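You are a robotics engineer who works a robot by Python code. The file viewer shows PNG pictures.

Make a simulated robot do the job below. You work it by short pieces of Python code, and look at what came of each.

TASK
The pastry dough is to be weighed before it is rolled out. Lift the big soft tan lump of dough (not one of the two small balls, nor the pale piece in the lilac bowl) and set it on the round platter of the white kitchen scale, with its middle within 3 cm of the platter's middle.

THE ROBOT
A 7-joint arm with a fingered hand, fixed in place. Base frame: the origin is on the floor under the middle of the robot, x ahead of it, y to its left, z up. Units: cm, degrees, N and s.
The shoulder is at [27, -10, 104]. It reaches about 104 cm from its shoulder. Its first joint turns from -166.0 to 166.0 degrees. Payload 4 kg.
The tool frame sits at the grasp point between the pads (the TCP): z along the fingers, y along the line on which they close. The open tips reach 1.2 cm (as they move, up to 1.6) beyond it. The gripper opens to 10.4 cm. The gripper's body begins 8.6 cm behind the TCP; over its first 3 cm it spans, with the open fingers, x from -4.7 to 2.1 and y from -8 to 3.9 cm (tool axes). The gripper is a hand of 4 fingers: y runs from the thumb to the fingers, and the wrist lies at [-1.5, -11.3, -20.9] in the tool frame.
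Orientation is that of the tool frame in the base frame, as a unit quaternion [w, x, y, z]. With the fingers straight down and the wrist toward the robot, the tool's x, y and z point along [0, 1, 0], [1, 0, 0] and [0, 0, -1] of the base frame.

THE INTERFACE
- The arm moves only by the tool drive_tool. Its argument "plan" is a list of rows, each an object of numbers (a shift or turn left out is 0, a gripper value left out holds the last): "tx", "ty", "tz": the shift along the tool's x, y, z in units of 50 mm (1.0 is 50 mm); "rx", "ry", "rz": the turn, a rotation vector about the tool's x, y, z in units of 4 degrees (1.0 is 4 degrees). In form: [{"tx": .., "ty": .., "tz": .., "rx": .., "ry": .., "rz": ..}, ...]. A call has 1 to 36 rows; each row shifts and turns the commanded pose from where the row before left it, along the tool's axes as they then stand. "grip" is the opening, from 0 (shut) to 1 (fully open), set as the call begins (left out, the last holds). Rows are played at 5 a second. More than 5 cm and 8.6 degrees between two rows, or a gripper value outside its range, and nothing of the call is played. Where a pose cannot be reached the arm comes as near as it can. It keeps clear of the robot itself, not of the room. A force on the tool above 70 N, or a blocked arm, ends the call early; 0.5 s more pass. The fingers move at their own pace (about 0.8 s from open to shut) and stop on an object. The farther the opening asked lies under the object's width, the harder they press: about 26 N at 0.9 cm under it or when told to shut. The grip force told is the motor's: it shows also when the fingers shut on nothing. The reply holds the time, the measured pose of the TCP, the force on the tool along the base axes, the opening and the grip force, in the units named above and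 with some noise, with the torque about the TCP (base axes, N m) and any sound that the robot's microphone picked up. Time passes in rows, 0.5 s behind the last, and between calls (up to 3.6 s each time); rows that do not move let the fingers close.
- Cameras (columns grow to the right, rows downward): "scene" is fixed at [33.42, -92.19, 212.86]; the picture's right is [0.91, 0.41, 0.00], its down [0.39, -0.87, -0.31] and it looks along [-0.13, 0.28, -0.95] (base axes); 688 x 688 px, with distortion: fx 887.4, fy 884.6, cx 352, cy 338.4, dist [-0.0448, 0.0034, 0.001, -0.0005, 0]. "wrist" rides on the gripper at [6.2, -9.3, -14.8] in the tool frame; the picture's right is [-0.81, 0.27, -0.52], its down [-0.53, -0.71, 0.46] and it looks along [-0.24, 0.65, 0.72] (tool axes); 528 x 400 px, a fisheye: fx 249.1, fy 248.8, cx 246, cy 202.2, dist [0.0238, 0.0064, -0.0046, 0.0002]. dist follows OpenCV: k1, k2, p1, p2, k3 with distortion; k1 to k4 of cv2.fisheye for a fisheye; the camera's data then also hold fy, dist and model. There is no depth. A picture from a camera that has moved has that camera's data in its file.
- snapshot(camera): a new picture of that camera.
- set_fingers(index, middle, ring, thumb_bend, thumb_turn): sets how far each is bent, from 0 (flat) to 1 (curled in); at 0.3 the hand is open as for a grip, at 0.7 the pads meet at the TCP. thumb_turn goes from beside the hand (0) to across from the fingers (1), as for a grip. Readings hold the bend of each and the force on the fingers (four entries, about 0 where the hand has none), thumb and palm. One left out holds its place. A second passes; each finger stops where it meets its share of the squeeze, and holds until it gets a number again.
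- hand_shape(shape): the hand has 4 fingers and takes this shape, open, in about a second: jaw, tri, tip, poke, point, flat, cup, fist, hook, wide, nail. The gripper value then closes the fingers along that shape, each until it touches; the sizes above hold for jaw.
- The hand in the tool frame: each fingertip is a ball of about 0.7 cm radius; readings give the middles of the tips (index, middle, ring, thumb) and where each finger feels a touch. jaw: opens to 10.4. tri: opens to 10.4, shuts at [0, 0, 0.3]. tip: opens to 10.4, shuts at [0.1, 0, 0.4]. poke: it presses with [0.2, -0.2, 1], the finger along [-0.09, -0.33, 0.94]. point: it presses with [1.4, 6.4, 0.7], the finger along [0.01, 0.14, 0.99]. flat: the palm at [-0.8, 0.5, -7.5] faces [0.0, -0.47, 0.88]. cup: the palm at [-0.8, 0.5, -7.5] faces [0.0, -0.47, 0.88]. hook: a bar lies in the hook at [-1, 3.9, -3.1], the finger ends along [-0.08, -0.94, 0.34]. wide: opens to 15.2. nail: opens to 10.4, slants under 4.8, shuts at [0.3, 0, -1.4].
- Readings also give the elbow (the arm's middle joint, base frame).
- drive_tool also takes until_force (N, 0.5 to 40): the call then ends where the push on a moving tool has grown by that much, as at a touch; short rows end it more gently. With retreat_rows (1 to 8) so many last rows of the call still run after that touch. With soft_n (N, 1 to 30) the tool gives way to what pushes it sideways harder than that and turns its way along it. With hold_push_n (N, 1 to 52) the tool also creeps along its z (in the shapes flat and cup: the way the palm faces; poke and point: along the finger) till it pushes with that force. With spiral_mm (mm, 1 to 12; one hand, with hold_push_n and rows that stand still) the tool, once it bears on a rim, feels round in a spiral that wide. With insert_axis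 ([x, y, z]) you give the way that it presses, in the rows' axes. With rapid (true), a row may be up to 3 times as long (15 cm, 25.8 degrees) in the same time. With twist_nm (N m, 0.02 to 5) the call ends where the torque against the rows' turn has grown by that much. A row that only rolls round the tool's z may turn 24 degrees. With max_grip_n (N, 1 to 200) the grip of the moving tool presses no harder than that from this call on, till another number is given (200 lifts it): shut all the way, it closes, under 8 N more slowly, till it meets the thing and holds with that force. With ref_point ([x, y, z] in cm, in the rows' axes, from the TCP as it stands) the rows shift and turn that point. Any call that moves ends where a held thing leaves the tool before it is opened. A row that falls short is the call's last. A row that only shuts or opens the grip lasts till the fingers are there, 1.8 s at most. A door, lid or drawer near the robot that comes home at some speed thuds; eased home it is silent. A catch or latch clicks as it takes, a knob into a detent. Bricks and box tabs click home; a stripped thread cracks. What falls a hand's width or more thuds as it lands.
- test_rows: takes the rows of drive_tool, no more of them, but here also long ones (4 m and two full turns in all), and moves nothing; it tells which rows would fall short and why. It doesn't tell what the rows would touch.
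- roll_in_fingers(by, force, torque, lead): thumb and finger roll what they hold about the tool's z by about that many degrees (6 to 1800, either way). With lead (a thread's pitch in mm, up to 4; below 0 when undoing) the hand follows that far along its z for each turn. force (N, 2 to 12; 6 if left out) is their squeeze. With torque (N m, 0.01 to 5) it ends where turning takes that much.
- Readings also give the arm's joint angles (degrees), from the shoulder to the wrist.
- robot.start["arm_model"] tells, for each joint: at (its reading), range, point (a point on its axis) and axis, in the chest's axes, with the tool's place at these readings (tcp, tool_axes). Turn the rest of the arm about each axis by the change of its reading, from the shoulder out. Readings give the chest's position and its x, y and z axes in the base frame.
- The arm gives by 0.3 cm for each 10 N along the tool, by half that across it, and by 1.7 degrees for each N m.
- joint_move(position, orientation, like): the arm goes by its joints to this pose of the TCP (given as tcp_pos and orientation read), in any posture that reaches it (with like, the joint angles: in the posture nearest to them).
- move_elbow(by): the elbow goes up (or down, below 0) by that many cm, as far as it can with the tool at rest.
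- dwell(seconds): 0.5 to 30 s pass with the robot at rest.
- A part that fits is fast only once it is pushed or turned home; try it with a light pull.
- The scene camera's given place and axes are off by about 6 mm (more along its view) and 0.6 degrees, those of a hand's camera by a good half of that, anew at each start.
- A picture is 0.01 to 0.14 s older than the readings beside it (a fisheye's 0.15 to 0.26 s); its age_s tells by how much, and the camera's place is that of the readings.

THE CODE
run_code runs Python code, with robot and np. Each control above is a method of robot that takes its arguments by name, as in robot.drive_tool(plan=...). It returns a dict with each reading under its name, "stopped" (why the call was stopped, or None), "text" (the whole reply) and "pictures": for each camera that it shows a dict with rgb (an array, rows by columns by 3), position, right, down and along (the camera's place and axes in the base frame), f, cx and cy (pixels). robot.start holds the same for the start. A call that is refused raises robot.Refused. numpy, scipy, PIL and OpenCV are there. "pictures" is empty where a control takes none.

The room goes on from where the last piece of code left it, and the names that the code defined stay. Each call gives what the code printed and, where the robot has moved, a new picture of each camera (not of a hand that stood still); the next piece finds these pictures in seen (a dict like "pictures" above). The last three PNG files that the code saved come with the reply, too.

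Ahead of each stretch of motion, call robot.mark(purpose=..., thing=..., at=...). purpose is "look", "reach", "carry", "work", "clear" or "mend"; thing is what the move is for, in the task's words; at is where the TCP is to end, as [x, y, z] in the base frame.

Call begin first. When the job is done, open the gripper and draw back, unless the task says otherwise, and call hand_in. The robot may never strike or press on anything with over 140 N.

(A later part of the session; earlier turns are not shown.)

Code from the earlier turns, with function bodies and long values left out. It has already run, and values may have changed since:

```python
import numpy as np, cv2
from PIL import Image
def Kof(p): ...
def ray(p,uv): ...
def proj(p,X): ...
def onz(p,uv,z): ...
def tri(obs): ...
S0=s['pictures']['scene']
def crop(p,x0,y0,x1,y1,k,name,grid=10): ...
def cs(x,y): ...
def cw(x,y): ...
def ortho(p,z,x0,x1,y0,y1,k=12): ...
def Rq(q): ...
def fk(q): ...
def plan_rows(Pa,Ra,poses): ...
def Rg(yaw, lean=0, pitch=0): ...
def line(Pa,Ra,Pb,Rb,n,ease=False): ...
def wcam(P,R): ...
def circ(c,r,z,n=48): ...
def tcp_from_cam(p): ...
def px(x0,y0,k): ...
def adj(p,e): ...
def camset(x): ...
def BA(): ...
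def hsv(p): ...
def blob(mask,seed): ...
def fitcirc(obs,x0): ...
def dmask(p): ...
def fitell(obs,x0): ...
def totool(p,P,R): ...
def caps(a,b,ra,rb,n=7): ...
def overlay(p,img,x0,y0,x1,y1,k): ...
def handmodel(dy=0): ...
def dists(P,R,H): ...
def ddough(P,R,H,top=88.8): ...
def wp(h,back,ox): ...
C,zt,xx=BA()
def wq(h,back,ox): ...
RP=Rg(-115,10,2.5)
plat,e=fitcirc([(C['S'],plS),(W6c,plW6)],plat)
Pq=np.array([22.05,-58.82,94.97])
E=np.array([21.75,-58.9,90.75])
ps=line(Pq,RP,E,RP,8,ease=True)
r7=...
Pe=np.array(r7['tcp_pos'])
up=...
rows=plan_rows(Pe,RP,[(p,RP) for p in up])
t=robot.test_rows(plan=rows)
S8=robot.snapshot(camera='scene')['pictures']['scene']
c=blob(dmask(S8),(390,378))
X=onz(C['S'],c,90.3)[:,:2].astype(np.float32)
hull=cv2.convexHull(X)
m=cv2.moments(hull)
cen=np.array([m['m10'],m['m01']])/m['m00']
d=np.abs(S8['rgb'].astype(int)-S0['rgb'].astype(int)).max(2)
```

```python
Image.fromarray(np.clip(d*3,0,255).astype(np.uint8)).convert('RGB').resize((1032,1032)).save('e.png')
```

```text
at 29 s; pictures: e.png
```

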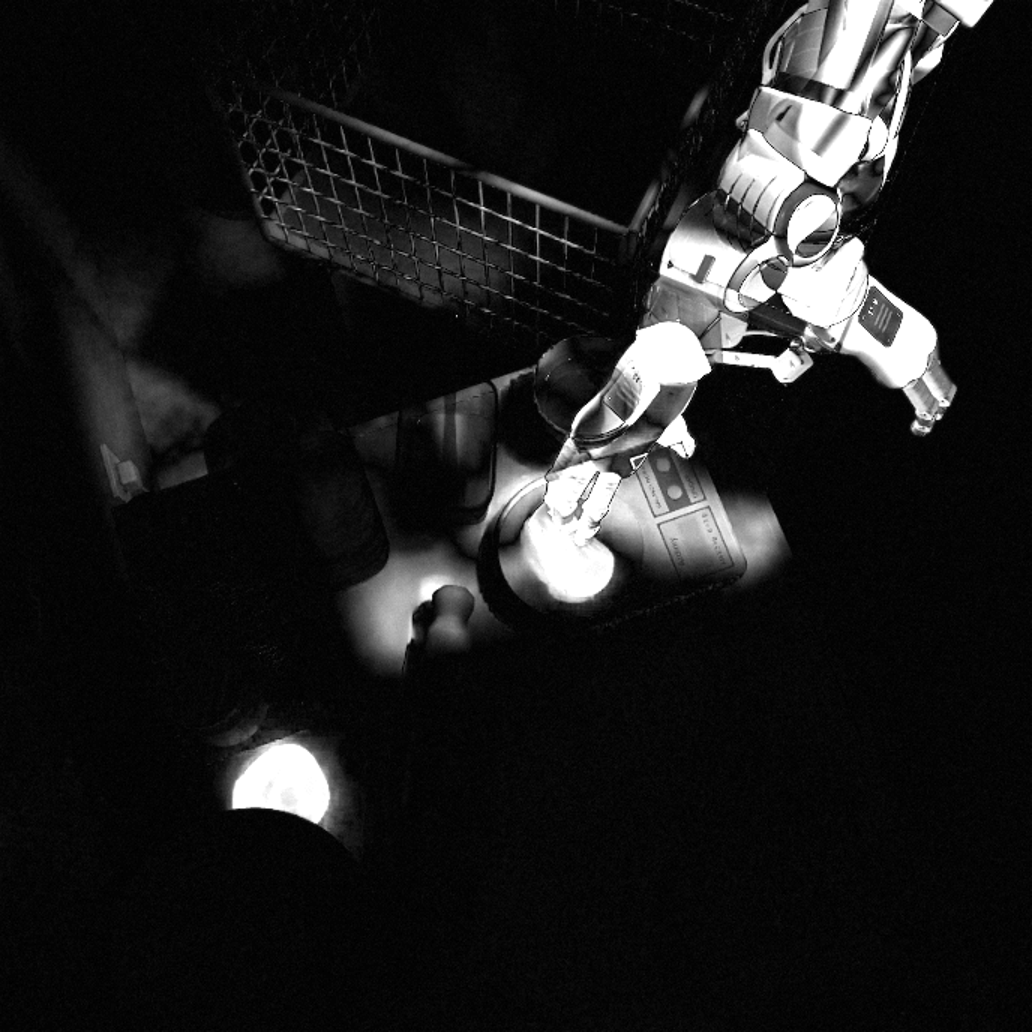

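Request:
hand_in()

```text
Handed in.
```

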